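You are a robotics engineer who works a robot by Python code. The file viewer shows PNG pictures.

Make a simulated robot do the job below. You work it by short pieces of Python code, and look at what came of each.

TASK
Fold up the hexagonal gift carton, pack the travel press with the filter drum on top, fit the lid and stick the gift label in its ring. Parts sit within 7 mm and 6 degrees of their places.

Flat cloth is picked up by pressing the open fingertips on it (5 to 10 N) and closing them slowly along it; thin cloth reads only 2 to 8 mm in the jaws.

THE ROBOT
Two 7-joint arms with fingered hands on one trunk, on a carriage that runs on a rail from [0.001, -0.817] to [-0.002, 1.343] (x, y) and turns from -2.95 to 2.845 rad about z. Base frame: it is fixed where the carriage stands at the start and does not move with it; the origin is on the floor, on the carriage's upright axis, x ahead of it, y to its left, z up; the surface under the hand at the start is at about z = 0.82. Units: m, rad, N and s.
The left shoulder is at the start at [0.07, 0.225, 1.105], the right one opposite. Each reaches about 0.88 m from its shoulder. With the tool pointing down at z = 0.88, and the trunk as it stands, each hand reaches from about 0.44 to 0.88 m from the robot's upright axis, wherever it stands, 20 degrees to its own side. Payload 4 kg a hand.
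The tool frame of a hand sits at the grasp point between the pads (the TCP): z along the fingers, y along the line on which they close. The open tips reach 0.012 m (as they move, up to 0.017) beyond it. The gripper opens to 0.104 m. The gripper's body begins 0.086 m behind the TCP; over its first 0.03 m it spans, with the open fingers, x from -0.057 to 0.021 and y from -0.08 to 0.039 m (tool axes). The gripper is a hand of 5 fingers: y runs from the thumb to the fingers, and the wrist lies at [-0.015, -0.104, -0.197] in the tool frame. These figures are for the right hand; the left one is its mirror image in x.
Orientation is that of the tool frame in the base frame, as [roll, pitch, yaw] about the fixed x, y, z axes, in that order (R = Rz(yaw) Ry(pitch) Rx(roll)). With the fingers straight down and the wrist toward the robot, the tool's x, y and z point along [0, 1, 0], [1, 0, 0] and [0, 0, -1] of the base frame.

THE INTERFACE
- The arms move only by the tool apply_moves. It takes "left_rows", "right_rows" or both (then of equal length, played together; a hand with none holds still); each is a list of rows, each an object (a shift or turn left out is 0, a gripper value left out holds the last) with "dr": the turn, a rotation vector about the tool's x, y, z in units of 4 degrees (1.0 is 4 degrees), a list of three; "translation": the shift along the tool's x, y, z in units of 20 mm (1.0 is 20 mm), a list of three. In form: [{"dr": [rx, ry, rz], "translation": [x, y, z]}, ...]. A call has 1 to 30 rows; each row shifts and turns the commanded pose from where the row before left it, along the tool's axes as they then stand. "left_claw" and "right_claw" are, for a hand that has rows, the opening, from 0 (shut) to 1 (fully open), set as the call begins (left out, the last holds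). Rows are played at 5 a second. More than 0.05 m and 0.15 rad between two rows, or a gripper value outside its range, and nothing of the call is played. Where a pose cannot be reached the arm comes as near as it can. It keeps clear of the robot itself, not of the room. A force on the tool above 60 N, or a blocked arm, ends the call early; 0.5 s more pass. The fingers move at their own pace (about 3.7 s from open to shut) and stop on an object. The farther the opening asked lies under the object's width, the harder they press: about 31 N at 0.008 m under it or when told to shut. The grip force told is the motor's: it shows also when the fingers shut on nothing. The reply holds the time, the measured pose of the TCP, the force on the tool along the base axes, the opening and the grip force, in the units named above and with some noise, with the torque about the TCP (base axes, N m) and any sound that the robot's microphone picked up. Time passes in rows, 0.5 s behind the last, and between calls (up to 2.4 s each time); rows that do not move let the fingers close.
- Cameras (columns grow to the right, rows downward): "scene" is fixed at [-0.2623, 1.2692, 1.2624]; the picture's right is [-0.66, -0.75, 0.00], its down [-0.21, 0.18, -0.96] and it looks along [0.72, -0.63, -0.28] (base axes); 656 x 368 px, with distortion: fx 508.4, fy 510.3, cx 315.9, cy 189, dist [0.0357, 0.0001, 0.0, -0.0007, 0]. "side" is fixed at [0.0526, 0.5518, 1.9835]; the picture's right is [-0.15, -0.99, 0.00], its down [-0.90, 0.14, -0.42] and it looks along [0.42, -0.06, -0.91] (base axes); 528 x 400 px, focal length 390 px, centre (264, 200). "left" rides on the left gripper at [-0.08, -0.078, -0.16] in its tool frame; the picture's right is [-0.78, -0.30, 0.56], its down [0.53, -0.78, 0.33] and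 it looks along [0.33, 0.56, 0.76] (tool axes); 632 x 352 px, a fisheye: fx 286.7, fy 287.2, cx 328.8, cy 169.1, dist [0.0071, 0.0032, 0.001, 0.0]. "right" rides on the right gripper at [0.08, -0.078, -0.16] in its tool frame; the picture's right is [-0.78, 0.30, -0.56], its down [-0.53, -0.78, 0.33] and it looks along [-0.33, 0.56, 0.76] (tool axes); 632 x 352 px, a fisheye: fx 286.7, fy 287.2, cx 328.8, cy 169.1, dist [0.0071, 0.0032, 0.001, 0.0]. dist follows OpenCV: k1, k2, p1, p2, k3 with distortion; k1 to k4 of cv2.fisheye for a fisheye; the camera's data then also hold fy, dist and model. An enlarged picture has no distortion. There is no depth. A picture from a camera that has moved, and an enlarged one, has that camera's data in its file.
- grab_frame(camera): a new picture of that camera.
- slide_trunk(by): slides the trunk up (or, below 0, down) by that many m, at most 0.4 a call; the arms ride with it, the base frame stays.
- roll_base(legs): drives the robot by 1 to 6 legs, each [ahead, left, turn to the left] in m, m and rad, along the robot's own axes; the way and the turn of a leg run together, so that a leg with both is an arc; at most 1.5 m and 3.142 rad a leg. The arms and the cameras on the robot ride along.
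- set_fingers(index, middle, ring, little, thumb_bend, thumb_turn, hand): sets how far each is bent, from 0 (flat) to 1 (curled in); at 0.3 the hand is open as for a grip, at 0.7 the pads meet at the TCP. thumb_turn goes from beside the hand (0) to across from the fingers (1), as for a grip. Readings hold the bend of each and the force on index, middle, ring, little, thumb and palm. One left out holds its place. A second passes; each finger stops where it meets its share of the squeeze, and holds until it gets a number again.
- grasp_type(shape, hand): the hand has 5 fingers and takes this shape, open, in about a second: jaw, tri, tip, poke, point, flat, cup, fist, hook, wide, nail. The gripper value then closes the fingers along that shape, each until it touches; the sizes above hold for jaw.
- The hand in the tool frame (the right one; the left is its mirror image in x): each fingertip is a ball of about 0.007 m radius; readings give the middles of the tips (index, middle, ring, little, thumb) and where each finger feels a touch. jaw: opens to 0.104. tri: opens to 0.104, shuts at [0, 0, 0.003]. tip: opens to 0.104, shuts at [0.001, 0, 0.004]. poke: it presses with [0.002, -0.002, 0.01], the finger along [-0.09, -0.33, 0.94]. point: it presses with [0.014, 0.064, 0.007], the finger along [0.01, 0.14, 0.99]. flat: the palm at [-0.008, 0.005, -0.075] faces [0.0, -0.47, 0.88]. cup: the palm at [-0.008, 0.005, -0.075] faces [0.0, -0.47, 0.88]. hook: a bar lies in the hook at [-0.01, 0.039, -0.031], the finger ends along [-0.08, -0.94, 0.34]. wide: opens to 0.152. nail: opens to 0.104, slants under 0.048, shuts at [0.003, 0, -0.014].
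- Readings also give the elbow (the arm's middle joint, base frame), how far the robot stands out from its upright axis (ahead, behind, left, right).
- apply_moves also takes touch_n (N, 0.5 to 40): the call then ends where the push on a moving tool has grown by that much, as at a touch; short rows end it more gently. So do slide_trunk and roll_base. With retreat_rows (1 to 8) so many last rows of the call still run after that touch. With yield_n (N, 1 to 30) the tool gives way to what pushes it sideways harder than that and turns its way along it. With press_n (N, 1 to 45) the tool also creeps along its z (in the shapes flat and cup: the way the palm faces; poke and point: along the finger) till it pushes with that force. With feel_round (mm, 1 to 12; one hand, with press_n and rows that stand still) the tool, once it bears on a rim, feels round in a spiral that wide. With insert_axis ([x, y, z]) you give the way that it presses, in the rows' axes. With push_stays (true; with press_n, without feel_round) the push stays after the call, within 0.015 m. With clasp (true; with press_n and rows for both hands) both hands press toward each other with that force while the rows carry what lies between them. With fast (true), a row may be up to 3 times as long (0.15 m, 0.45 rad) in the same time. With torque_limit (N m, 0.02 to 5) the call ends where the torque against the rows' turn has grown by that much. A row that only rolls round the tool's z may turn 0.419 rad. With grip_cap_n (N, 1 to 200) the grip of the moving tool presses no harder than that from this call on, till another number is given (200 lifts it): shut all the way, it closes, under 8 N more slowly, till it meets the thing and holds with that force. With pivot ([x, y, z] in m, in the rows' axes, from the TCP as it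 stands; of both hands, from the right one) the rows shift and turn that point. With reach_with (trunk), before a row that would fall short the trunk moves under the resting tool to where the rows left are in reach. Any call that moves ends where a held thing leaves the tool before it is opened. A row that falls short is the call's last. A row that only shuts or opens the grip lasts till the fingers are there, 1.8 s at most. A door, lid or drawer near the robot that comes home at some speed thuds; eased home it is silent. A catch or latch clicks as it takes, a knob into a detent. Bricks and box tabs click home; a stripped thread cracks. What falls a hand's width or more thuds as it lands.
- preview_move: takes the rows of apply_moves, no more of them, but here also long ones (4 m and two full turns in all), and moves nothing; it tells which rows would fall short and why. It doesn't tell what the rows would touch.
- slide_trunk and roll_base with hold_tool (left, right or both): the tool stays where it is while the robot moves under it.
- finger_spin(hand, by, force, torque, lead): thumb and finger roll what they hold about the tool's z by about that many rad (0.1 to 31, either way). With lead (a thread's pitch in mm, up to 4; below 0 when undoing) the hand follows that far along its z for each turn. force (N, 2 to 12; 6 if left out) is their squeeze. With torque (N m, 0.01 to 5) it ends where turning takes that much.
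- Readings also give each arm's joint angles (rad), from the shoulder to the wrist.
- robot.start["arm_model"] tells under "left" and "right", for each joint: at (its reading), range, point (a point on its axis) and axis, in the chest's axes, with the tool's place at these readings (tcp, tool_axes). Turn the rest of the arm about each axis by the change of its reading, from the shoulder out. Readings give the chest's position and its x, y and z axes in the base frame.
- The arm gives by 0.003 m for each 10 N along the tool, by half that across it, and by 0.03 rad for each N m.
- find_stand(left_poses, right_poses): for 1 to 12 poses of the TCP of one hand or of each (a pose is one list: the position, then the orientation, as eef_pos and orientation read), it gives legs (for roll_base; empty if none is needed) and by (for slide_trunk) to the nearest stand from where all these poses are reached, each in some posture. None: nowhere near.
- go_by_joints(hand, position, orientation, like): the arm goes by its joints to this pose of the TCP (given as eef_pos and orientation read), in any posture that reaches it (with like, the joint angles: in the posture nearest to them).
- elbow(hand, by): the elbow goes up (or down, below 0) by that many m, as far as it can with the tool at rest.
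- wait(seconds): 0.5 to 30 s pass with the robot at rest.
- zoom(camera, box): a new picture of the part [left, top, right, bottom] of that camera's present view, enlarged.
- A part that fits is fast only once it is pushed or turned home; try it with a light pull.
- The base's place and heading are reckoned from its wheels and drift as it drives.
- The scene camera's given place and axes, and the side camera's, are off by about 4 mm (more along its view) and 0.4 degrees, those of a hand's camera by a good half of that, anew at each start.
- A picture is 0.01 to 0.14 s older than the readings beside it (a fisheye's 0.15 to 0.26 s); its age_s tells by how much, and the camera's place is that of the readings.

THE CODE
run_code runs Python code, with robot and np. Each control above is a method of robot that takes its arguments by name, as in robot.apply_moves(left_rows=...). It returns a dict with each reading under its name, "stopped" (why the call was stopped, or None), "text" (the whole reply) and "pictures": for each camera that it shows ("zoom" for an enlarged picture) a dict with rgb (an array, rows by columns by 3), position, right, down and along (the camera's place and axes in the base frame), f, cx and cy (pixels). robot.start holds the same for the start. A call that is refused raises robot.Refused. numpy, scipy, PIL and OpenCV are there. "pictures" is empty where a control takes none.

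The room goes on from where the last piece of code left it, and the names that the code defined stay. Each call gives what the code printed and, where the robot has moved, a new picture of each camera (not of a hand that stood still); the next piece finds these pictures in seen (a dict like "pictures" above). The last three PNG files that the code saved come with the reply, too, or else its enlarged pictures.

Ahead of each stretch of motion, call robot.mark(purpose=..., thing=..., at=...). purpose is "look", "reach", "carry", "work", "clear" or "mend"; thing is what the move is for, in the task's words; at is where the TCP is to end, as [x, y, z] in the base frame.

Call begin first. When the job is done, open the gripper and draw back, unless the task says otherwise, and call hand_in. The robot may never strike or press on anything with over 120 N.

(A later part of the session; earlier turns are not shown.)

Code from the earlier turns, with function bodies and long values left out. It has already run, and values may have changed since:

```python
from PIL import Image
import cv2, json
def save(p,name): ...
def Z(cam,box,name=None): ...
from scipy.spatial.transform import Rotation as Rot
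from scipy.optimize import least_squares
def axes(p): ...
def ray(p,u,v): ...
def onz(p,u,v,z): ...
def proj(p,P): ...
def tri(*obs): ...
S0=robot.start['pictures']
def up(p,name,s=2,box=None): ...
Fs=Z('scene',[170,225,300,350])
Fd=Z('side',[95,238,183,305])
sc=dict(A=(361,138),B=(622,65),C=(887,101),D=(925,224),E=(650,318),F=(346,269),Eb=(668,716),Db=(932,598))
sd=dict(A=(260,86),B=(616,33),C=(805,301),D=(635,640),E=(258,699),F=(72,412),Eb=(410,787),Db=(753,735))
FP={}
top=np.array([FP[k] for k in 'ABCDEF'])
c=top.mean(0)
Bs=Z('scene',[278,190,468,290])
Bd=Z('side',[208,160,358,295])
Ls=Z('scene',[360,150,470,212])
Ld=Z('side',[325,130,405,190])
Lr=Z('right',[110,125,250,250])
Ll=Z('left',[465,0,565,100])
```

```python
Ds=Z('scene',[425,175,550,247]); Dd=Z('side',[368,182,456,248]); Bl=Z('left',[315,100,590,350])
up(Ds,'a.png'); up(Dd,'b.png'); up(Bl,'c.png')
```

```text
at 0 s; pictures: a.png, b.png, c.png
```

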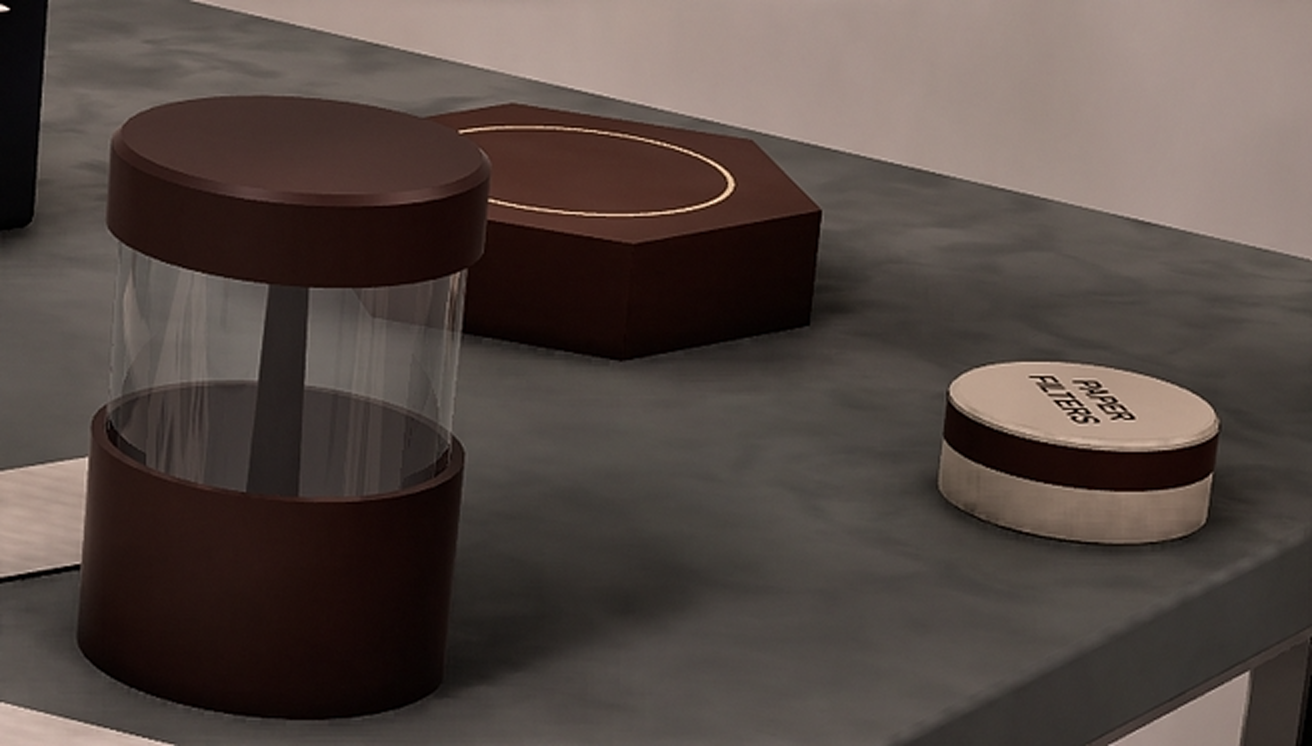

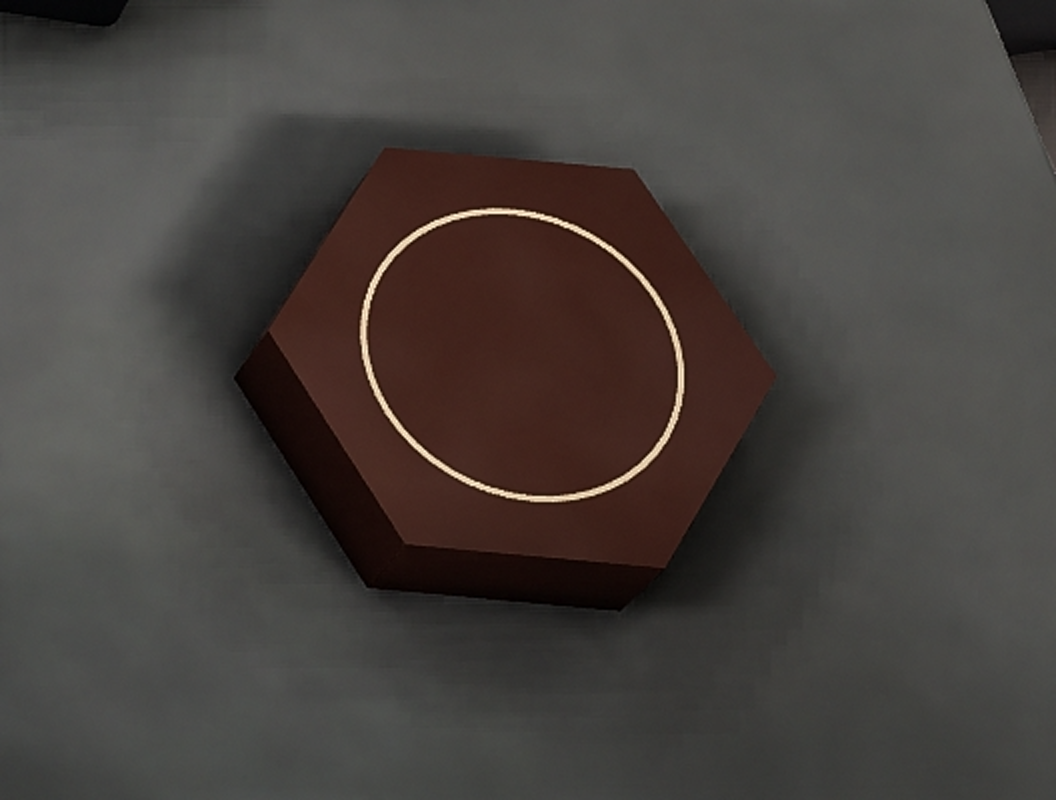

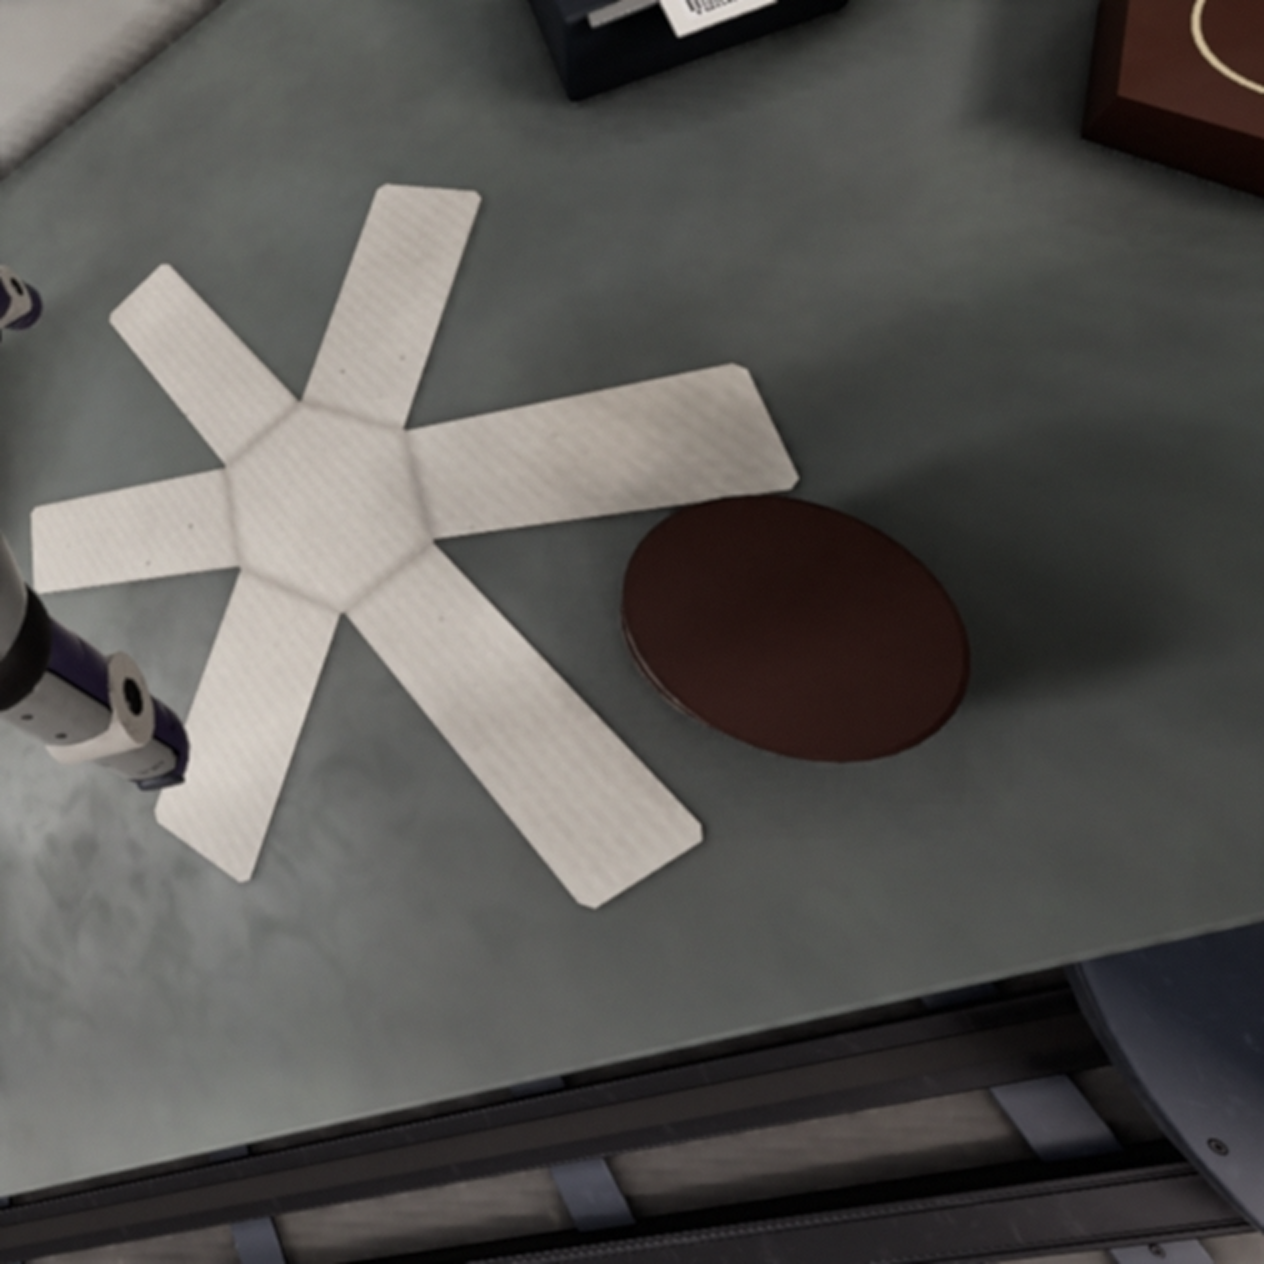

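```python
CAL={k:np.zeros(6) for k in ['scene','side','left','right']}
def cal(p,cam,c=None):
    c=CAL[cam] if c is None else c
    A=axes(p); q={k:v for k,v in p.items()}
    q['position']=np.array(p['position'])+A.T@c[:3]
    A2=(A.T@Rot.from_rotvec(c[3:]).as_matrix()).T
    q['right'],q['down'],q['along']=A2; return q
OBS=[]
def add(p,cam,d,s=2,off=(0,0),sig=0.7):
    for k,(u,v) in d.items(): OBS.append((p,cam,k,u/s+off[0],v/s+off[1],sig))
add(Fs,'scene',{'F'+k:v for k,v in sc.items()}); add(Fd,'side',{'F'+k:v for k,v in sd.items()})
add(Bs,'scene',dict(B23=(551,276),B34=(722,283),B45=(818,343),B56=(727,400),B61=(536,390),B12=(451,326),d1=(419,373),d2=(354,407),d3=(601,255),d4=(684,242),d5=(868,385)))
add(Bd,'side',dict(B12=(421,319),B61=(405,423),d1=(361,368),d2=(296,390)))
add(Bl,'left',dict(B23=(302,400),B34=(405,430),B45=(433,541),B56=(342,611),B61=(241,567),B12=(226,467),d1=(191,526),d2=(148,563),d3=(343,371),d4=(402,358),d5=(441,618),Lf=(1118,96),Lfb=(1082,137)))
add(Ls,'scene',dict(TL=(131,217),TR=(462,181),BR=(747,304),BL=(409,345)),4,(200,80))
add(Lr,'right',dict(TL=(602,567),TR=(770,740),BR=(473,960),BL=(280,771)))
add(Ll,'left',dict(TL=(407,752),TR=(671,641),BR=(799,845),BL=(508,953)))
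add(Ld,'side',dict(TL=(218.5,213.5),TR=(314.5,227),BR=(307.5,336.5),BL=(209.5,321.5)),1)
add(Dd,'side',dict(La=(385,148),Lb=(635,169),Lc=(777,376),Ld=(665,569),Le=(405,543),Lf=(269,331),Lfb=(234,378),Leb=(368,587),Ldb=(621,611)))
add(Ds,'scene',dict(Le=(632,243),Ld=(821,210),Lc=(754,141),Lb=(513,103),Leb=(625,360),Ldb=(809,323)))
def pol(c,r,a,z): return np.array([c[0]+r*np.cos(np.radians(a)),c[1]+r*np.sin(np.radians(a)),z])
P0=dict(zt=0.822,fx=.388,fy=.87,fa=0,fr=.0833,fh=.109,bx=.47,by=.46,ba=-15,br=.055,lx=.48,ly=.04,la=-15,lr=.062,lh=.03,tx=.61,ty=.13,ta=-15,tz=.89,tw=.04,tl=.05,
 d1x=.5,d1y=.55,d2x=.5,d2y=.58,d3x=.55,d3y=.42,d4x=.55,d4y=.4,d5x=.4,d5y=.45)
def model(m):
    W={}
    for k,a in zip('ABCDEF',[30,-30,-90,-150,150,90]):
        W['F'+k]=pol((m['fx'],m['fy']),m['fr'],a+m['fa'],m['zt']+m['fh']); W['F'+k+'b']=pol((m['fx'],m['fy']),m['fr'],a+m['fa'],m['zt'])
        W['L'+k.lower()]=pol((m['lx'],m['ly']),m['lr'],a+m['la'],m['zt']+m['lh']); W['L'+k.lower()+'b']=pol((m['lx'],m['ly']),m['lr'],a+m['la'],m['zt'])
    for k,a in zip(['23','34','45','56','61','12'],[0,-60,-120,180,120,60]):
        W['B'+k]=pol((m['bx'],m['by']),m['br'],a+m['ba'],m['zt']+.0015)
    for i in range(1,6): W['d%d'%i]=np.array([m['d%dx'%i],m['d%dy'%i],m['zt']+.0015])
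    a=np.radians(m['ta']); ex=np.array([np.cos(a),np.sin(a),0]); ey=np.array([-np.sin(a),np.cos(a),0]); c=np.array([m['tx'],m['ty'],m['tz']])
    for k,(s,t) in dict(TL=(1,1),TR=(1,-1),BR=(-1,-1),BL=(-1,1)).items(): W[k]=c+ex*s*m['tl']/2+ey*t*m['tw']/2
    return W
def bundle(extra=None):
    keys=list(P0); cams=list(CAL)
    def un(x): return dict(zip(keys,x[:len(keys)])),{c:x[len(keys)+6*i:len(keys)+6*i+6] for i,c in enumerate(cams)}
    def res(x):
        m,C=un(x); W=model(m); r=[]; cache={}
        for p,cam,k,u,v,s in OBS:
            if id(p) not in cache: cache[id(p)]=cal(p,cam,C[cam])
            r+=list((proj(cache[id(p)],W[k])[0]-(u,v))/s)
        for c in cams:
            f=1 if c in('scene','side') else .55
            r+=list(C[c]/(f*np.array([.003,.003,.005,.005,.005,.005])))
        if extra: r+=extra(m,C)
        return np.array(r)
    s=least_squares(res,np.r_[[P0[k] for k in keys],np.concatenate([CAL[c] for c in cams])],x_scale='jac')
    m,C=un(s.x); sd_=np.sqrt(np.diag(np.linalg.inv(s.jac.T@s.jac)))
    print('rms',np.sqrt(np.mean(s.fun**2)),'max',np.abs(s.fun).max())
    print({k:(round(float(m[k]),4),round(float(e),4)) for k,e in zip(keys,sd_) if k[0]!='d'})
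    for c in cams: print(c,C[c])
    return m,C
M,C=bundle(); CAL.update(C); P0.update(M)
```

```text
rms 0.5692197555158752 max 1.7315970611101812
{'zt': (0.8208, 0.0022), 'fx': (0.3921, 0.0016), 'fy': (0.874, 0.002), 'fa': (0.1005, 0.1171), 'fr': (0.0838, 0.0003), 'fh': (0.1095, 0.0005), 'bx': (0.4944, 0.0015), 'by': (0.4375, 0.0013), 'ba': (-17.956, 0.2004), 'br': (0.0617, 0.0003), 'lx': (0.466, 0.0016), 'ly': (0.0237, 0.0017), 'la': (-14.5728, 0.1359), 'lr': (0.0659, 0.0002), 'lh': (0.0315, 0.0003), 'tx': (0.606, 0.0018), 'ty': (0.1481, 0.0015), 'ta': (-18.7725, 0.1392), 'tz': (0.8961, 0.0021), 'tw': (0.0463, 0.0002), 'tl': (0.0607, 0.0003)}
scene [ 0.0008  0.0004  0.0017 -0.0073 -0.0021 -0.0022]
side [-0.0035 -0.0005  0.0011  0.0029 -0.0017  0.0017]
left [-0.0009 -0.0004 -0.0007  0.0004 -0.003   0.0001]
right [ 0.0004  0.0014  0.0012 -0.0011  0.0006 -0.0014]
at 0 s; pictures: none, as the robot has not moved
```

```python
zt=M['zt']; bc=np.array([M['bx'],M['by']]); fc=np.array([M['fx'],M['fy']])
cBl=cal(Bl,'left'); cBs=cal(Bs,'scene'); cBd=cal(Bd,'side'); cFs=cal(Fs,'scene'); cFd=cal(Fd,'side'); cDs=cal(Ds,'scene')
def flapco(X,a):
    a=np.radians(a+M['ba']); d=X[:2]-bc; return np.array([d@[np.cos(a),np.sin(a)],d@[-np.sin(a),np.cos(a)]])
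for uv in [(578,901),(595,909),(703,840),(702,824)]: print('f5',flapco(onz(cBl,uv[0]/2,uv[1]/2,zt+.0015),-150))
for uv in [(518,583),(532,592),(714,600),(728,594)]: print('f6',flapco(onz(cBs,uv[0]/2,uv[1]/2,zt+.0015),150))
for nm,s_,d_ in [('B1',(624,69),(608,51)),('B2',(627,95),(602,79)),('B3',(630,151),(604,123)),('B4',(635,267),(636,181)),('A1',(375,140),(271,101)),('A2',(396,161),(289,126)),('A3',(420,214),(324,165))]:
    X,e=tri((cFs,s_[0]/2,s_[1]/2),(cFd,d_[0]/2,d_[1]/2)); print(nm,X[2]-zt,np.round(e,4),'apothem',.866*np.linalg.norm(X[:2]-fc))
for d_ in [(443,283),(325,505)]:
    X=onz(cFd,d_[0]/2,d_[1]/2,zt); print(X,.866*np.linalg.norm(X[:2]-fc))
print('table edge',onz(cBl,0,1192/2,zt),onz(cBl,1262/2,921/2,zt))
cS=cal(S0['side'],'side')
print('table corners',onz(cS,486,273,zt),onz(cS,416,104,zt),onz(cS,42,344,zt),onz(cS,200,137,zt))
# press, drum: circles
Pd=Z('side',[290,222,378,288]); Qd=Z('side',[366,236,454,302])
up(Pd,'a.png'); up(Qd,'b.png')
Gd=Z('side',[15,120,235,255]); up(Gd,'c.png')
```

```text
f5 [ 0.1987 -0.0292]
f5 [ 0.2035 -0.0256]
f5 [0.2031 0.0271]
f5 [0.1989 0.0312]
f6 [ 0.1987 -0.0296]
f6 [ 0.2041 -0.0254]
f6 [0.203  0.0261]
f6 [0.1986 0.0301]
B1 0.10999636290349668 [0.0002 0.0002] apothem 0.06868339970063612
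B2 0.10430345126322604 [0.0002 0.0002] apothem 0.06377547462974283
B3 0.08973771918623241 [0.0003 0.0003] apothem 0.057865696430467344
B4 0.0548303427524669 [0.0001 0.0001] apothem 0.05456789527622907
A1 0.10976424184418765 [0.0004 0.0004] apothem 0.0684700340260107
A2 0.10460070847386427 [0.0001 0.0001] apothem 0.06334944660712054
A3 0.08968698361230809 [0.0001 0.0001] apothem 0.057828291295632814
[0.4464 0.9066 0.8208] 0.05490524856113305
[0.3931 0.9365 0.8208] 0.05417442681151733
table edge [0.2446 0.7716 0.8208] [0.2437 0.244  0.8208]
table corners [ 0.247  -0.1499  0.8208] [ 0.8917 -0.1419  0.8208] [0.2454 1.1586 0.8208] [0.8695 0.6619 0.8208]
at 0 s; pictures: a.png, b.png, c.png
```

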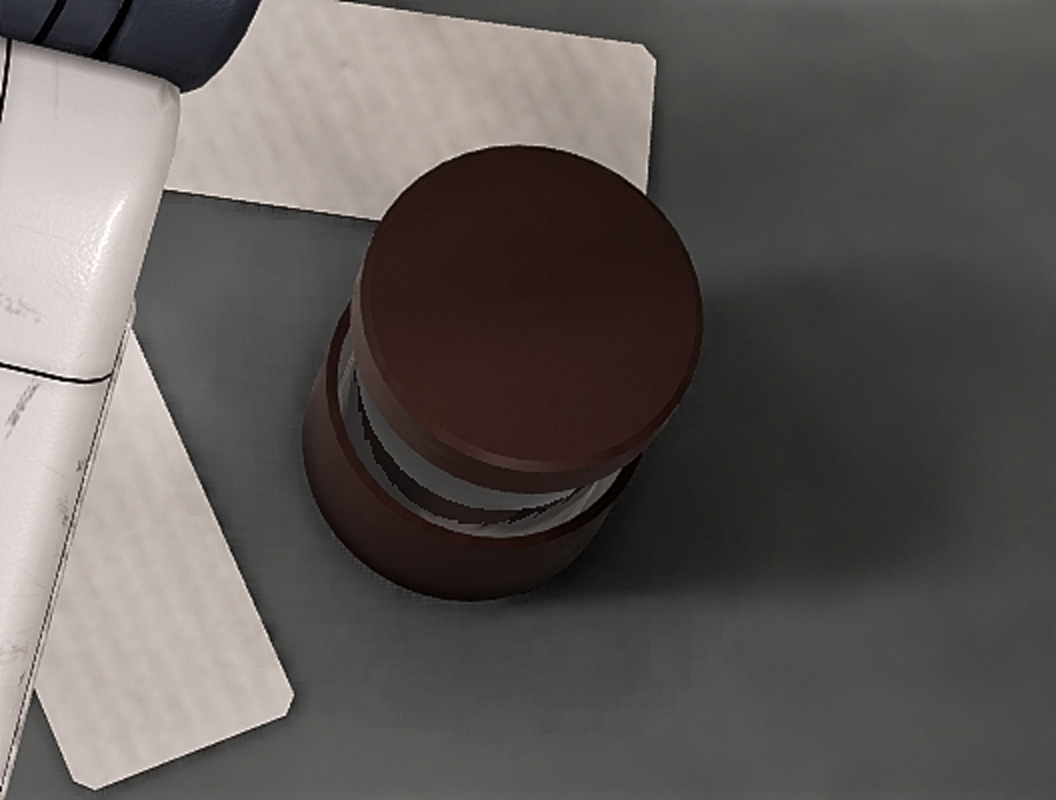

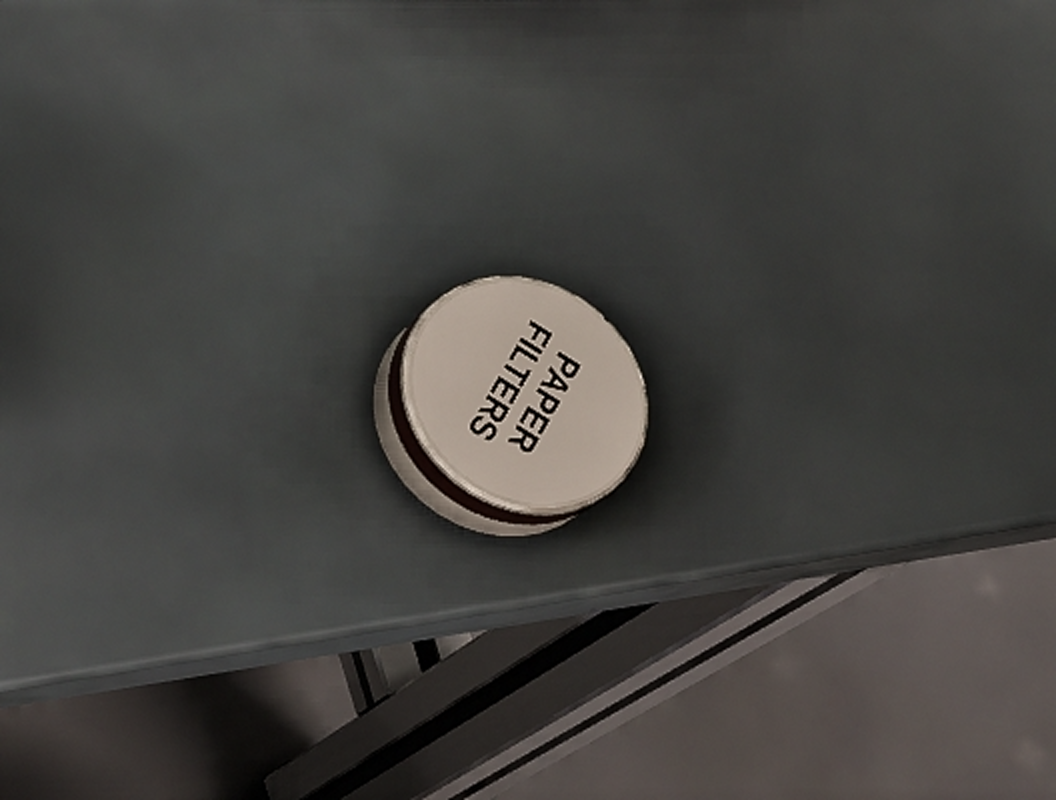

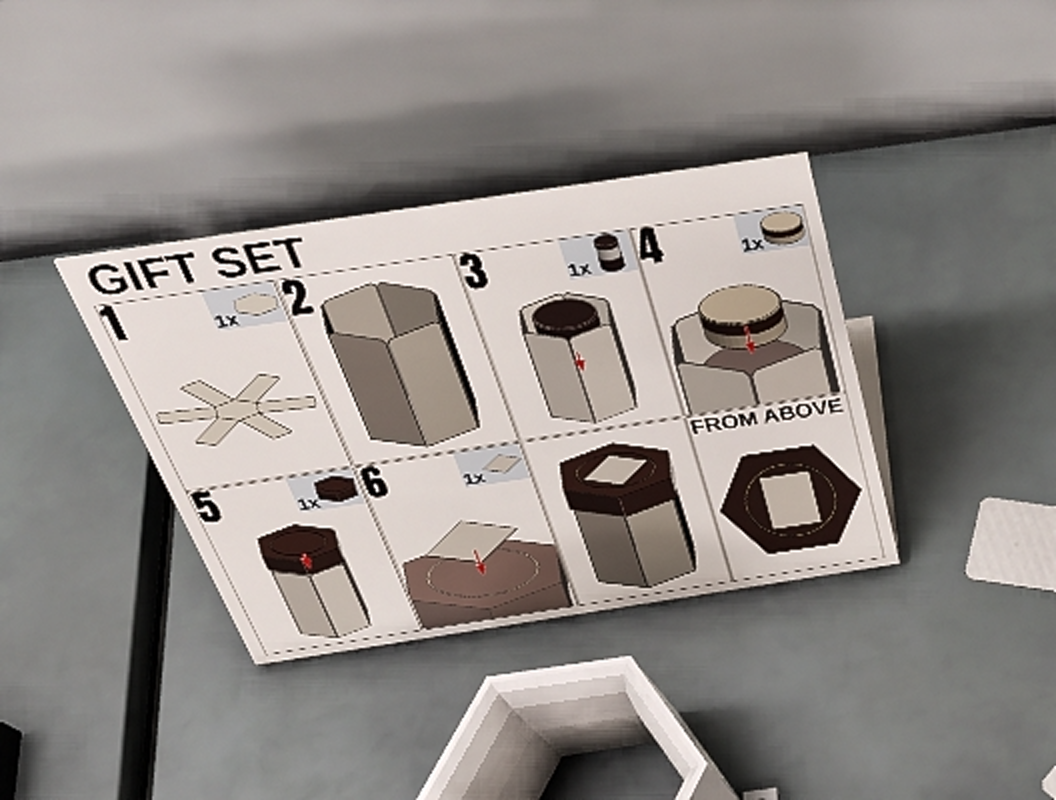

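```python
cPd=cal(Pd,'side'); cQd=cal(Qd,'side'); cGd=cal(Gd,'side'); cSc=cal(S0['scene'],'scene')
def fitcirc(sets,x0):
    def res(x):
        r=[]
        for p,pts,lvl in sets:
            for u,v in pts:
                o,d=ray(p,u/2,v/2); X=onz(p,u/2,v/2,x[3] if lvl=='t' else zt)
                r.append((np.linalg.norm(X[:2]-x[:2])-x[2])*1000*max(abs(d[2]),.5))
        return r
    s=least_squares(res,x0); return s.x,np.std(s.fun)
PR,e=fitcirc([(cPd,[(520,144),(703,325),(360,290),(540,472),(647,195),(383,220)],'t'),(cPd,[(470,601),(303,440),(350,545)],'b'),(cDs,[(109,150),(492,166),(320,206)],'t'),(cDs,[(78,640),(290,719),(442,678),(160,700)],'b')],[.35,.3,.04,.94]);print('press',PR,e,PR[3]-zt)
DR,e=fitcirc([(cQd,[(508,275),(648,410),(401,380),(538,516),(606,318)],'t'),(cQd,[(374,405),(508,537)],'b'),(cDs,[(946,396),(1220,425),(1110,452)],'t'),(cDs,[(938,487),(1110,544),(1206,519)],'b')],[.31,.07,.03,.845]);print('drum',DR,e,DR[3]-zt)
for a,b in [((54,258),(10,150)),((807,152),(229,123)),((256,664),(61,327))]:
    print('sign',tri((cGd,a[0]/2,a[1]/2),(cSc,*b)))
print(onz(cGd,899/2,563/2,zt))
cLr=cal(Lr,'right'); cLl=cal(Ll,'left'); cLs=cal(Ls,'scene')
def labco(X):
    a=np.radians(M['ta']); d=X[:2]-[M['tx'],M['ty']]; return np.array([d@[np.cos(a),np.sin(a)],d@[-np.sin(a),np.cos(a)],X[2]-M['tz']])
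for nm,a,b in [('barL',(311,577),(320,931)),('barR',(703,968),(923,690)),('barLb',(354,552),(308,903)),('boxfar',(822,238),(127,615)),('boxfarR',(1183,630),(727,320)),('boxnearL',(325,512),(262,917))]:
    X,e=tri((cLr,a[0]/2,a[1]/2),(cLl,b[0]/2,b[1]/2)); print(nm,labco(X),e)
for k,a,b,c_ in [('TL',(602,567),(407,752),(131,217)),('TR',(770,740),(671,641),(462,181)),('BR',(473,960),(799,845),(747,304)),('BL',(280,771),(508,953),(409,345))]:
    X,e=tri((cLr,a[0]/2,a[1]/2),(cLl,b[0]/2,b[1]/2),(cLs,c_[0]/4+200,c_[1]/4+80)); print(k,labco(X),np.round(e,4))
cDd=cal(Dd,'side'); print('ring r',[np.linalg.norm(onz(cDd,u/2,v/2,zt+M['lh'])[:2]-[M['lx'],M['ly']]) for u,v in [(363,330),(682,375),(500,211),(545,499)]])
Z('scene',[330,0,490,130],'a.png'); Z('side',[405,65,528,150],'b.png'); Z('right',[260,90,520,340],'c.png')
```

```text
press [0.363  0.3105 0.0399 0.936 ] 0.37983284400153766 0.11519015182601755
drum [0.291  0.0825 0.0302 0.8438] 0.21226126442260657 0.022979927327200445
sign (array([0.688 , 1.1012, 1.0849]), [0.0017203416039499515, 0.001720341603949987])
sign (array([0.6944, 0.6828, 1.0853]), [0.0005182240321119282, 0.0005182240321117773])
sign (array([0.5364, 1.099 , 0.8271]), [0.0005467734564039671, 0.0005467734564035281])
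[0.5457 0.6819 0.8208]
barL [-0.0059  0.0499 -0.0015] [0.00019436750387107218, 0.00019436750387122895]
barR [-0.0058 -0.0499 -0.0004] [0.0002783567451088083, 0.00027835674510881417]
barLb [ 0.0018  0.0499 -0.0006] [2.73350856820284e-06, 2.733508568164904e-06]
boxfar [ 0.1107  0.0591 -0.0023] [0.00014945567030174737, 0.0001494556703016762]
boxfarR [ 0.111  -0.0592 -0.0026] [0.00015051341255346685, 0.00015051341255338857]
boxnearL [ 0.0029  0.0586 -0.0004] [0.0001558626185984859, 0.00015586261859856253]
TL [0.0302 0.0232 0.0004] [0.     0.0001 0.0001]
TR [ 0.0302 -0.0232  0.0002] [0.0001 0.0002 0.0001]
BR [-0.0303 -0.0231 -0.    ] [0.0001 0.0001 0.0001]
BL [-0.0303  0.0231 -0.0002] [0.0002 0.0001 0.0002]
ring r [np.float64(0.041282735335633036), np.float64(0.04139407171705915), np.float64(0.041397058597972214), np.float64(0.040976408266779465)]
at 0 s; pictures: a.png, b.png, c.png
```

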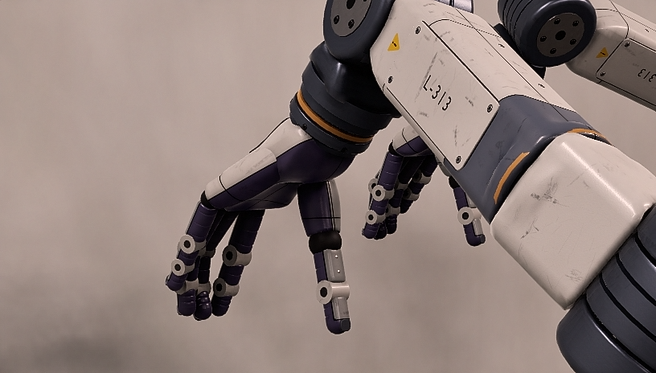

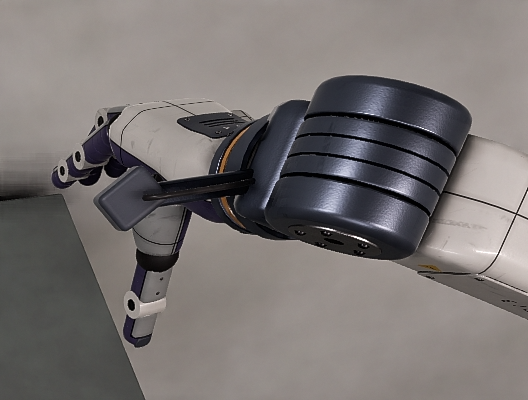

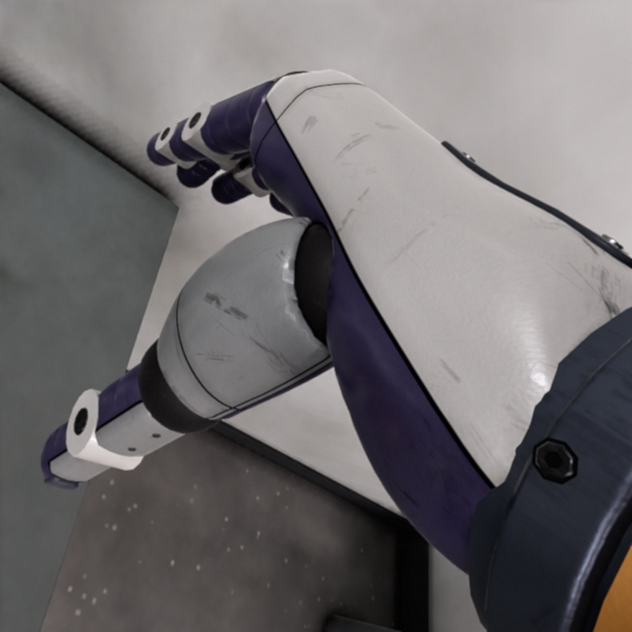

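```python
AM=robot.start['arm_model']
def fk(h,q):
    m=AM[h]; R=np.eye(3); t=np.zeros(3); pts=[]
    for i in range(7):
        a=np.array(m['axis'][i]); p=np.array(m['point'][i]); pts.append(R@p+t)
        Ri=Rot.from_rotvec(a/np.linalg.norm(a)*(q[i]-m['at'][i])).as_matrix()
        t=R@(p-Ri@p)+t; R=R@Ri
    return R@np.array(m['tcp'])+t, R@np.array(m['tool_axes']).T, np.array(pts)
def ik(h,p,R,q0,chest,yaw=0,w=0.02):
    Rc=Rot.from_euler('z',yaw).as_matrix(); pl=Rc.T@(np.array(p)-chest); Rl=Rc.T@R
    lo,hi=np.array(AM[h]['range']).T; q0=np.clip(q0,lo+.031,hi-.031)
    def res(q):
        a,b,_=fk(h,q); return np.r_[(a-pl)*10,Rot.from_matrix(b@Rl.T).as_rotvec()*2,w*(q-q0)]
    s=least_squares(res,q0,bounds=(lo+.03,hi-.03)); a,b,pts=fk(h,s.x)
    return s.x,np.linalg.norm(a-pl),np.linalg.norm(s.fun[3:6])/2,pts@Rc.T+chest
def Rz(a): return Rot.from_euler('z',a,degrees=True).as_matrix()
def Rx(a): return Rot.from_euler('x',a,degrees=True).as_matrix()
def Ry(a): return Rot.from_euler('y',a,degrees=True).as_matrix()
RD=np.array([[0,1,0],[1,0,0],[0,0,-1.]]).T
def Rdown(head): return Rz(head)@RD
def Rpalmup(head,tilt=0): # fingers horizontal along head, thumb on top; tilt = nose down
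    return Rz(head)@Ry(tilt)@np.array([[0,-1,0],[0,0,-1],[1,0,0.]]).T
print(np.linalg.det(Rpalmup(0)))
def star(c,a0):
    polys=[]
    for i in range(6):
        R=Rz(a0+60*i)[:2,:2]; polys.append(np.array([[.0534,-.0303],[.199,-.0303],[.2035,-.026],[.2035,.026],[.199,.0303],[.0534,.0303]])@R.T+c)
    return polys
def outline(c,a0):
    P=np.vstack(star(c,a0)); Q=np.roll(P,-1,0); return np.vstack([P+(Q-P)*t for t in np.linspace(0,1,20)])
def clear(c,a0):
    O=outline(np.array(c),a0)
    d1=np.linalg.norm(O-PR[:2],axis=1).min()-.04
    d2=np.linalg.norm(np.maximum([.543,.68]-O,0),axis=1).min()
    d3=min(np.linalg.norm(O-fc,axis=1).min()-.084,np.linalg.norm(O-[.392,.778],axis=1).min()-.018)
    return np.round([d1,d2,d3],3)
a0=M['ba']+30
for t in np.linspace(0,1,9):
    ang=44+ (90-44)*t; r=.183+(.215-.183)*t
    c=PR[:2]+r*np.array([np.cos(np.radians(ang)),np.sin(np.radians(ang))]); print(round(t,2),c,clear(c,a0+(60-a0)*t))
q=np.array(robot.start['left_joint angles'])
for ch,p,R in [(1.105,[.494,.4375,.833],Rdown(12)),(1.105,[.363,.525,.833],Rdown(60))]:
    q,e,er,pts=ik('left',p,R,q,np.array([0,0,ch])); print(q,round(e,4),round(er,3),pts[3],pts[5])
for ch in [1.105,1.25,1.4]:
  for hd in [60,75,90]:
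    for j7 in [-2.5,2.5]:
        q1=q.copy(); q1[6]=j7
        q1,e,er,pts=ik('left',[.19,.525,.822],Rpalmup(hd),q1,np.array([0,0,ch])); print(ch,hd,q1.round(2),round(e,4),round(er,3),pts[3],pts[5])
```

```text
1.0
0.0 [0.4946 0.4377] [0.016 0.042 0.154]
0.12 [0.4838 0.4533] [0.018 0.031 0.143]
0.25 [0.4711 0.4679] [0.021 0.027 0.111]
0.38 [0.4567 0.4815] [0.024 0.056 0.083]
0.5 [0.4407 0.4937] [0.026 0.045 0.066]
0.62 [0.4232 0.5044] [0.029 0.02  0.053]
0.75 [0.4042 0.5134] [0.032 0.013 0.05 ]
0.88 [0.3841 0.5205] [0.034 0.021 0.07 ]
1.0 [0.363  0.5255] [0.037 0.054 0.061]
[ 0.0184  1.2487 -0.0355  2.0153  0.8705 -1.181   0.7002] 0.0 0.0 [0.0919 0.5473 0.9971] [0.3887 0.4305 1.0303]
[ 0.278   1.9266 -0.7923  2.2421  0.8037 -1.0876  1.9327] 0.0 0.0 [0.0546 0.5487 1.2099] [0.2979 0.442  1.0303]
1.105 60 [-0.18  1.71 -1.27  2.48 -0.34 -1.67 -0.42] 0.0239 0.079 [0.0807 0.5644 1.1316] [0.1009 0.3537 0.8906]
1.105 60 [-0.13  1.71 -1.32  2.48  2.79  1.67  2.71] 0.0239 0.079 [0.0784 0.5645 1.1316] [0.1005 0.354  0.8907]
1.105 75 [-0.09  1.61 -1.05  2.48  0.09 -1.83 -0.47] 0.0193 0.069 [0.0796 0.5655 1.0999] [0.1679 0.3317 0.8989]
1.105 75 [ 1.25  1.75 -2.54  2.48  2.83  1.7   2.61] 0.0249 0.17 [0.0183 0.5617 1.1051] [0.1157 0.346  0.8887]
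1.105 90 [ 0.08  1.59 -1.    2.48  0.41 -1.91 -0.4 ] 0.0033 0.014 [0.0814 0.5653 1.0966] [0.2093 0.3284 0.9224]
1.105 90 [ 1.25  1.79 -2.54  2.48  2.83  1.71  2.72] 0.0347 0.342 [0.0057 0.5595 1.1087] [0.113  0.3503 0.8906]
1.25 60 [-0.34  1.36 -1.08  2.16 -0.38 -1.56 -0.52] 0.0 0.0 [0.0498 0.5542 1.1648] [0.1045 0.3466 0.9265]
1.25 60 [-0.41  1.36 -1.    2.16  2.75  1.55  2.61] 0.0 0.0 [0.0442 0.5536 1.1641] [0.1042 0.3468 0.9266]
1.25 75 [-0.31  1.28 -0.93  2.15 -0.15 -1.68 -0.53] 0.0 0.0 [0.0468 0.5461 1.1387] [0.1535 0.3305 0.9265]
1.25 75 [-0.73  1.06 -0.38  2.15  2.83  1.62  2.34] 0.0 0.0 [-0.0316  0.5182  1.1094] [0.1533 0.3306 0.9265]
1.25 90 [-0.25  1.2  -0.81  2.09  0.07 -1.8  -0.51] 0.0 0.0 [0.0488 0.5363 1.1134] [0.2051 0.3277 0.9265]
1.25 90 [-0.67  0.56 -0.01  2.09  2.7   1.66  1.91] 0.0 0.0 [-0.0941  0.4057  1.0124] [0.2049 0.3277 0.9264]
1.4 60 [-0.33  0.95 -1.    1.59 -0.55 -1.31 -0.56] 0.0 0.0 [0.0127 0.4925 1.197 ] [0.1045 0.3466 0.9266]
1.4 60 [-0.68  0.62 -0.3   1.59  2.33  1.03  2.21] 0.0 0.0 [-0.0923  0.4168  1.17  ] [0.1042 0.3467 0.9265]
1.4 75 [-0.27  0.89 -0.91  1.58 -0.35 -1.43 -0.58] 0.0 0.0 [0.0204 0.4786 1.178 ] [0.1535 0.3306 0.9266]
1.4 75 [-0.59  0.5  -0.21  1.58  2.45  1.18  2.13] 0.0 0.0 [-0.0811  0.3832  1.1389] [0.1533 0.3306 0.9265]
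1.4 90 [-0.19  0.83 -0.85  1.54 -0.15 -1.54 -0.57] 0.0 0.0 [0.0367 0.4662 1.1618] [0.2051 0.3277 0.9266]
1.4 90 [-0.48  0.31 -0.03  1.54  2.45  1.28  2.01] 0.0 0.0 [-0.0626  0.3273  1.1034] [0.2049 0.3277 0.9265]
at 0 s; pictures: none, as the robot has not moved
```

```python
from scipy.optimize import minimize
from scipy.spatial.transform import Slerp
def dragpath(x,t):
    c1=x[:2]; c2=np.array([.355,x[2]])
    c=(1-t)**2*bc+2*t*(1-t)*c1+t*t*c2; a=(1-t)**2*a0+2*t*(1-t)*x[3]*100+t*t*60
    return c,a
def cost(x):
    cl=np.array([clear(*dragpath(x,t)) for t in np.linspace(0,1,17)]); return np.log(np.exp(-cl/.006).sum())
s=minimize(cost,[.44,.5,.525,.36],method='Nelder-Mead',options=dict(maxiter=150)); DP=s.x; print(DP)
for t in np.linspace(0,1,9): print(dragpath(DP,t),clear(*dragpath(DP,t)))
LAST=robot.start
def pose(h,r=None):
    r=LAST if r is None else r
    return np.array(r[h+'_eef_pos'],float),Rot.from_euler('xyz',r[h+'_orientation']).as_matrix()
CMD={h:pose(h) for h in ['left','right']}
def torows(p0,R0,poses):
    rows=[]
    for p,R in poses:
        rows.append({'translation':[float(v) for v in R0.T@(np.array(p)-p0)/.02],'dr':[float(v) for v in Rot.from_matrix(R0.T@R).as_rotvec()/np.radians(4)]}); p0,R0=np.array(p),R
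    return rows
def path(start,wps,v=.04,w=.13,n=None,blend=.15,ease=True):
    P=[np.array(start[0],float)]+[np.array(a[0],float) for a in wps]; Rs=[start[1]]
    for a in wps: Rs.append(a[1] if a[1] is not None else Rs[-1])
    d=[max(np.linalg.norm(P[i+1]-P[i])/v,Rot.from_matrix(Rs[i].T@Rs[i+1]).magnitude()/w,1e-3) for i in range(len(wps))]
    s=np.r_[0,np.cumsum(d)]; T=s[-1]
    if n is None: n=max(1,int(np.ceil(T+(1.2 if ease and T>1.5 else 0))))
    k=np.ones(n)
    if ease and n>2: k[0]=.45;k[-1]=.4
    u=np.cumsum(k)/k.sum()*T; sl=Slerp(s,Rot.from_matrix(Rs)); out=[]; P=np.array(P)
    for x in u:
        hw=min(blend*T,2.0,x,T-x) if len(wps)>1 else 0; xs=np.clip(x+np.linspace(-hw,hw,9),0,T)
        out.append((np.array([np.interp(xs,s,P[:,j]).mean() for j in range(3)]),sl(xs).mean().as_matrix()))
    return out
def show(r,hs=('left','right'),tips=False):
    print('t',r['time_s'],'stopped',r['stopped'],'|',r['text'].strip().split('\n')[-1])
    for k in r:
        if k not in robot.start: print('  ',k,r[k])
    for h in hs:
        print(' ',h,np.array(r[h+'_eef_pos']),np.array(r[h+'_orientation']),'F',r[h+'_contact_force'],'T',r[h+'_torque'],'open',r[h+'_opening'],'grip',r[h+'_finger_force'],'ff',r[h+'_finger forces'])
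        print('     q',r[h+'_joint angles'],'elbow',r[h+'_elbow'])
        if tips: print('     tips',np.array(r[h+'_fingertips']).tolist(),'bend',r[h+'_bend'])
    print('  chest',r['chest position'],r['robot x, y, heading'])
def play(left=None,right=None,preview=False,tips=False,**kw):
    global LAST
    a={}; hs=[]
    for h,ps in (('left',left),('right',right)):
        if ps is not None: a[h+'_rows']=torows(*CMD[h],ps); hs.append(h)
    if preview:
        r=robot.preview_move(**a); print(r['text']); return r
    r=robot.apply_moves(**a,**kw); LAST=r
    for h,ps in (('left',left),('right',right)):
        if ps is not None:
            p,R=pose(h); e=np.linalg.norm(p-ps[-1][0]); er=Rot.from_matrix(R.T@ps[-1][1]).magnitude()
            CMD[h]=(p,R) if (r['stopped'] or e>.004 or er>.03 or 'press_n' in kw) else (np.array(ps[-1][0]),ps[-1][1])
            print(h,len(ps),'rows; off by',(p-ps[-1][0]).round(4),round(er,4))
    show(r,hs,tips); return r
def sync(r,hs=('left','right'),tips=False):
    global LAST
    LAST=r
    for h in hs: CMD[h]=pose(h)
    show(r,hs,tips)
def dragpose(t,z):
    c,a=dragpath(DP,t); R=Rdown(a); return np.r_[c,z]-R[:,0]*.005,R
p,R=dragpose(0,zt+.03)
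pp=path(CMD['left'],[(p,R)]); play(left=pp,preview=True); print(p)
```

```text
[0.4582 0.4913 0.5183 0.3631]
(array([0.4944, 0.4375]), np.float64(12.043982687902215)) [0.016 0.042 0.155]
(array([0.4843, 0.4505]), np.float64(18.102344098530807)) [0.02  0.033 0.146]
(array([0.4721, 0.4627]), np.float64(24.142460010126147)) [0.023 0.03  0.115]
(array([0.4578, 0.4741]), np.float64(30.16433042268824)) [0.024 0.056 0.09 ]
(array([0.4415, 0.4846]), np.float64(36.16795533621709)) [0.024 0.054 0.076]
(array([0.423 , 0.4943]), np.float64(42.15333475071269)) [0.026 0.03  0.062]
(array([0.4024, 0.5031]), np.float64(48.12046866617504)) [0.027 0.022 0.061]
(array([0.3798, 0.5111]), np.float64(54.06935708260414)) [0.027 0.03  0.08 ]
(array([0.355 , 0.5183]), np.float64(60.0)) [0.027 0.062 0.063]
every row is in reach
left fingertips at the last pose, as now bent (base frame): [[0.554, 0.439, 0.848], [0.552, 0.456, 0.847], [0.549, 0.473, 0.851], [0.543, 0.487, 0.87], [0.438, 0.42, 0.849]]
[0.4954 0.4326 0.8508]
at 0 s; pictures: scene, side
```

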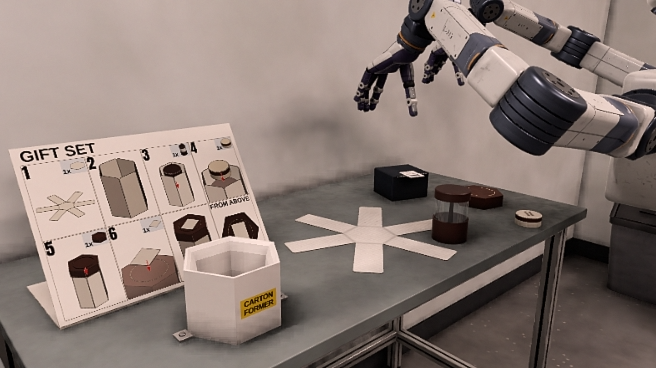

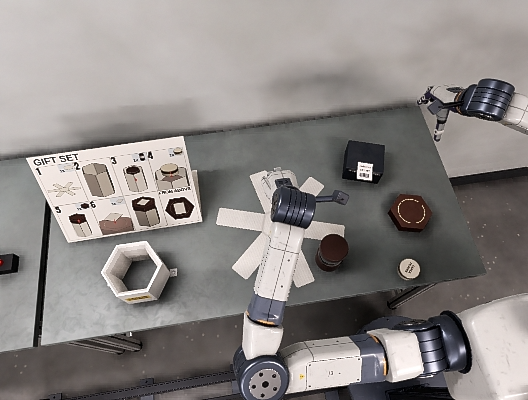

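```python
H0=(Z('scene',[335,0,495,125]),pose('left'))
robot.mark(purpose='reach',thing='gift carton blank',at=[float(v) for v in dragpose(0,zt+.012)[0]])
r=play(left=pp)
p,R=dragpose(0,zt+.004)
r=play(left=path(CMD['left'],[(p,R)],n=7,ease=False),touch_n=3,tips=True)
print(r['text'])
Z('scene',[290,140,450,270],'a.png')
```

```text
left 9 rows; off by [ 0.0013  0.0008 -0.0003] 0.0082
t 2.3 stopped None | chest axes: [[1.0, 0.0, 0.0], [0.0, 1.0, 0.0], [0.0, 0.0, 1.0]]
   left joints allow a turn about the tool's z of [3.491, -2.269]
  left [0.4967 0.4334 0.8505] [-3.14   0.004  1.774] F [-0.4, -0.1, 0.4] T [0.03, 0.01, 0.02] open 0.1039 grip 0.1 ff [0.0, 0.0, 0.1, 0.1, 0.1, 0.0]
     q [0.077, 1.201, -0.01, 2.025, 0.881, -1.271, 0.658] elbow [0.1005, 0.5419, 0.9846]
  chest [0.0004, -0.0001, 1.1054] [0.0048, -0.0022, -0.003]
left 7 rows; off by [0.0011 0.0005 0.0084] 0.0066
t 4.2 stopped stopped in row 7 (left hand): the force on the tool changed by as much as was asked; the commanded pose now lies on the row's line, as far along as the tool got | stopped in row 7 (left hand): the force on the tool changed by as much as was asked; the commanded pose now lies on the row's line, as far along as the tool got
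   left_touch [None, [0.0084, 0.0619, 0.0115], None, None, None]
   left joints allow a turn about the tool's z of [3.491, -2.269]
   stopped in row 7 (left hand) the force on the tool changed by as much as was asked; the commanded pose now lies on the row's line, as far along as the tool got
  left [0.4965 0.4331 0.8332] [3.139 0.001 1.775] F [-0.9, -0.2, 0.0] T [0.02, -0.05, 0.01] open 0.1039 grip 0.1 ff [0.0, 0.6, 0.1, 0.0, 0.1, 0.1]
     q [0.04, 1.182, -0.014, 2.016, 0.845, -1.234, 0.66] elbow [0.0947, 0.54, 0.9759]
     tips [[-0.0068, 0.0585, 0.0025], [0.0111, 0.0594, 0.0041], [0.0277, 0.0605, 0.0008], [0.043, 0.0568, -0.0195], [-0.0009, -0.0597, 0.0032]] bend [0.3, 0.3, 0.3, 0.3, 0.3, 0.97]
  chest [0.0002, -0.0002, 1.1053] [0.0048, -0.0022, -0.003]
time_s: 4.2
left_eef_pos: [0.4965, 0.4331, 0.8332]
left_orientation: [3.139, 0.001, 1.775]
left_contact_force: [-0.9, -0.2, 0.0]
left_torque: [0.02, -0.05, 0.01]
left_opening: 0.1039
left_finger_force: 0.1
left_shape: jaw
left_bend: [0.3, 0.3, 0.3, 0.3, 0.3, 0.97]
left_finger forces: [0.0, 0.6, 0.1, 0.0, 0.1, 0.1]
left_fingertips: [[-0.0068, 0.0585, 0.0025], [0.0111, 0.0594, 0.0041], [0.0277, 0.0605, 0.0008], [0.043, 0.0568, -0.0195], [-0.0009, -0.0597, 0.0032]]
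left_touch: [-, [0.0084, 0.0619, 0.0115], -, -, -]
left_joint angles: [0.04, 1.182, -0.014, 2.016, 0.845, -1.234, 0.66]
left_elbow: [0.0947, 0.54, 0.9759]
right_eef_pos: [0.6053, 0.0325, 1.1467]
right_orientation: [-3.141, 0.0, 1.572]
right_contact_force: [0.6, -0.5, 0.2]
right_torque: [-0.02, -0.04, -0.02]
right_opening: 0.1037
right_finger_force: 0.1
right_shape: jaw
right_bend: [0.3, 0.3, 0.3, 0.3, 0.3, 0.97]
right_finger forces: [0.0, 0.0, 0.1, 0.1, 0.0, 0.0]
right_fingertips: [[0.0062, 0.0583, 0.0027], [-0.0111, 0.0587, 0.0042], [-0.0278, 0.0597, 0.0001], [-0.0431, 0.057, -0.0183], [0.0007, -0.0592, 0.0026]]
right_joint angles: [1.955, 0.164, -1.384, 1.306, -1.857, 1.637, -2.033]
right_elbow: [0.3826, -0.2619, 1.2322]
left joints allow a turn about the tool's z of: [3.491, -2.269]
trunk travel left (down, up): [-0.6, 0.34]
robot x, y, heading: [0.0048, -0.0022, -0.003]
stands out: [0.681, 0.228, 1.563, 1.038]
chest position: [0.0002, -0.0002, 1.1053]
chest axes: [[1.0, 0.0, 0.0002], [0.0, 1.0, 0.0002], [-0.0002, -0.0002, 1.0]]
stopped in row 7 (left hand): the force on the tool changed by as much as was asked; the commanded pose now lies on the row's line, as far along as the tool got
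at 4 s; pictures: scene, left, side, a.png
```

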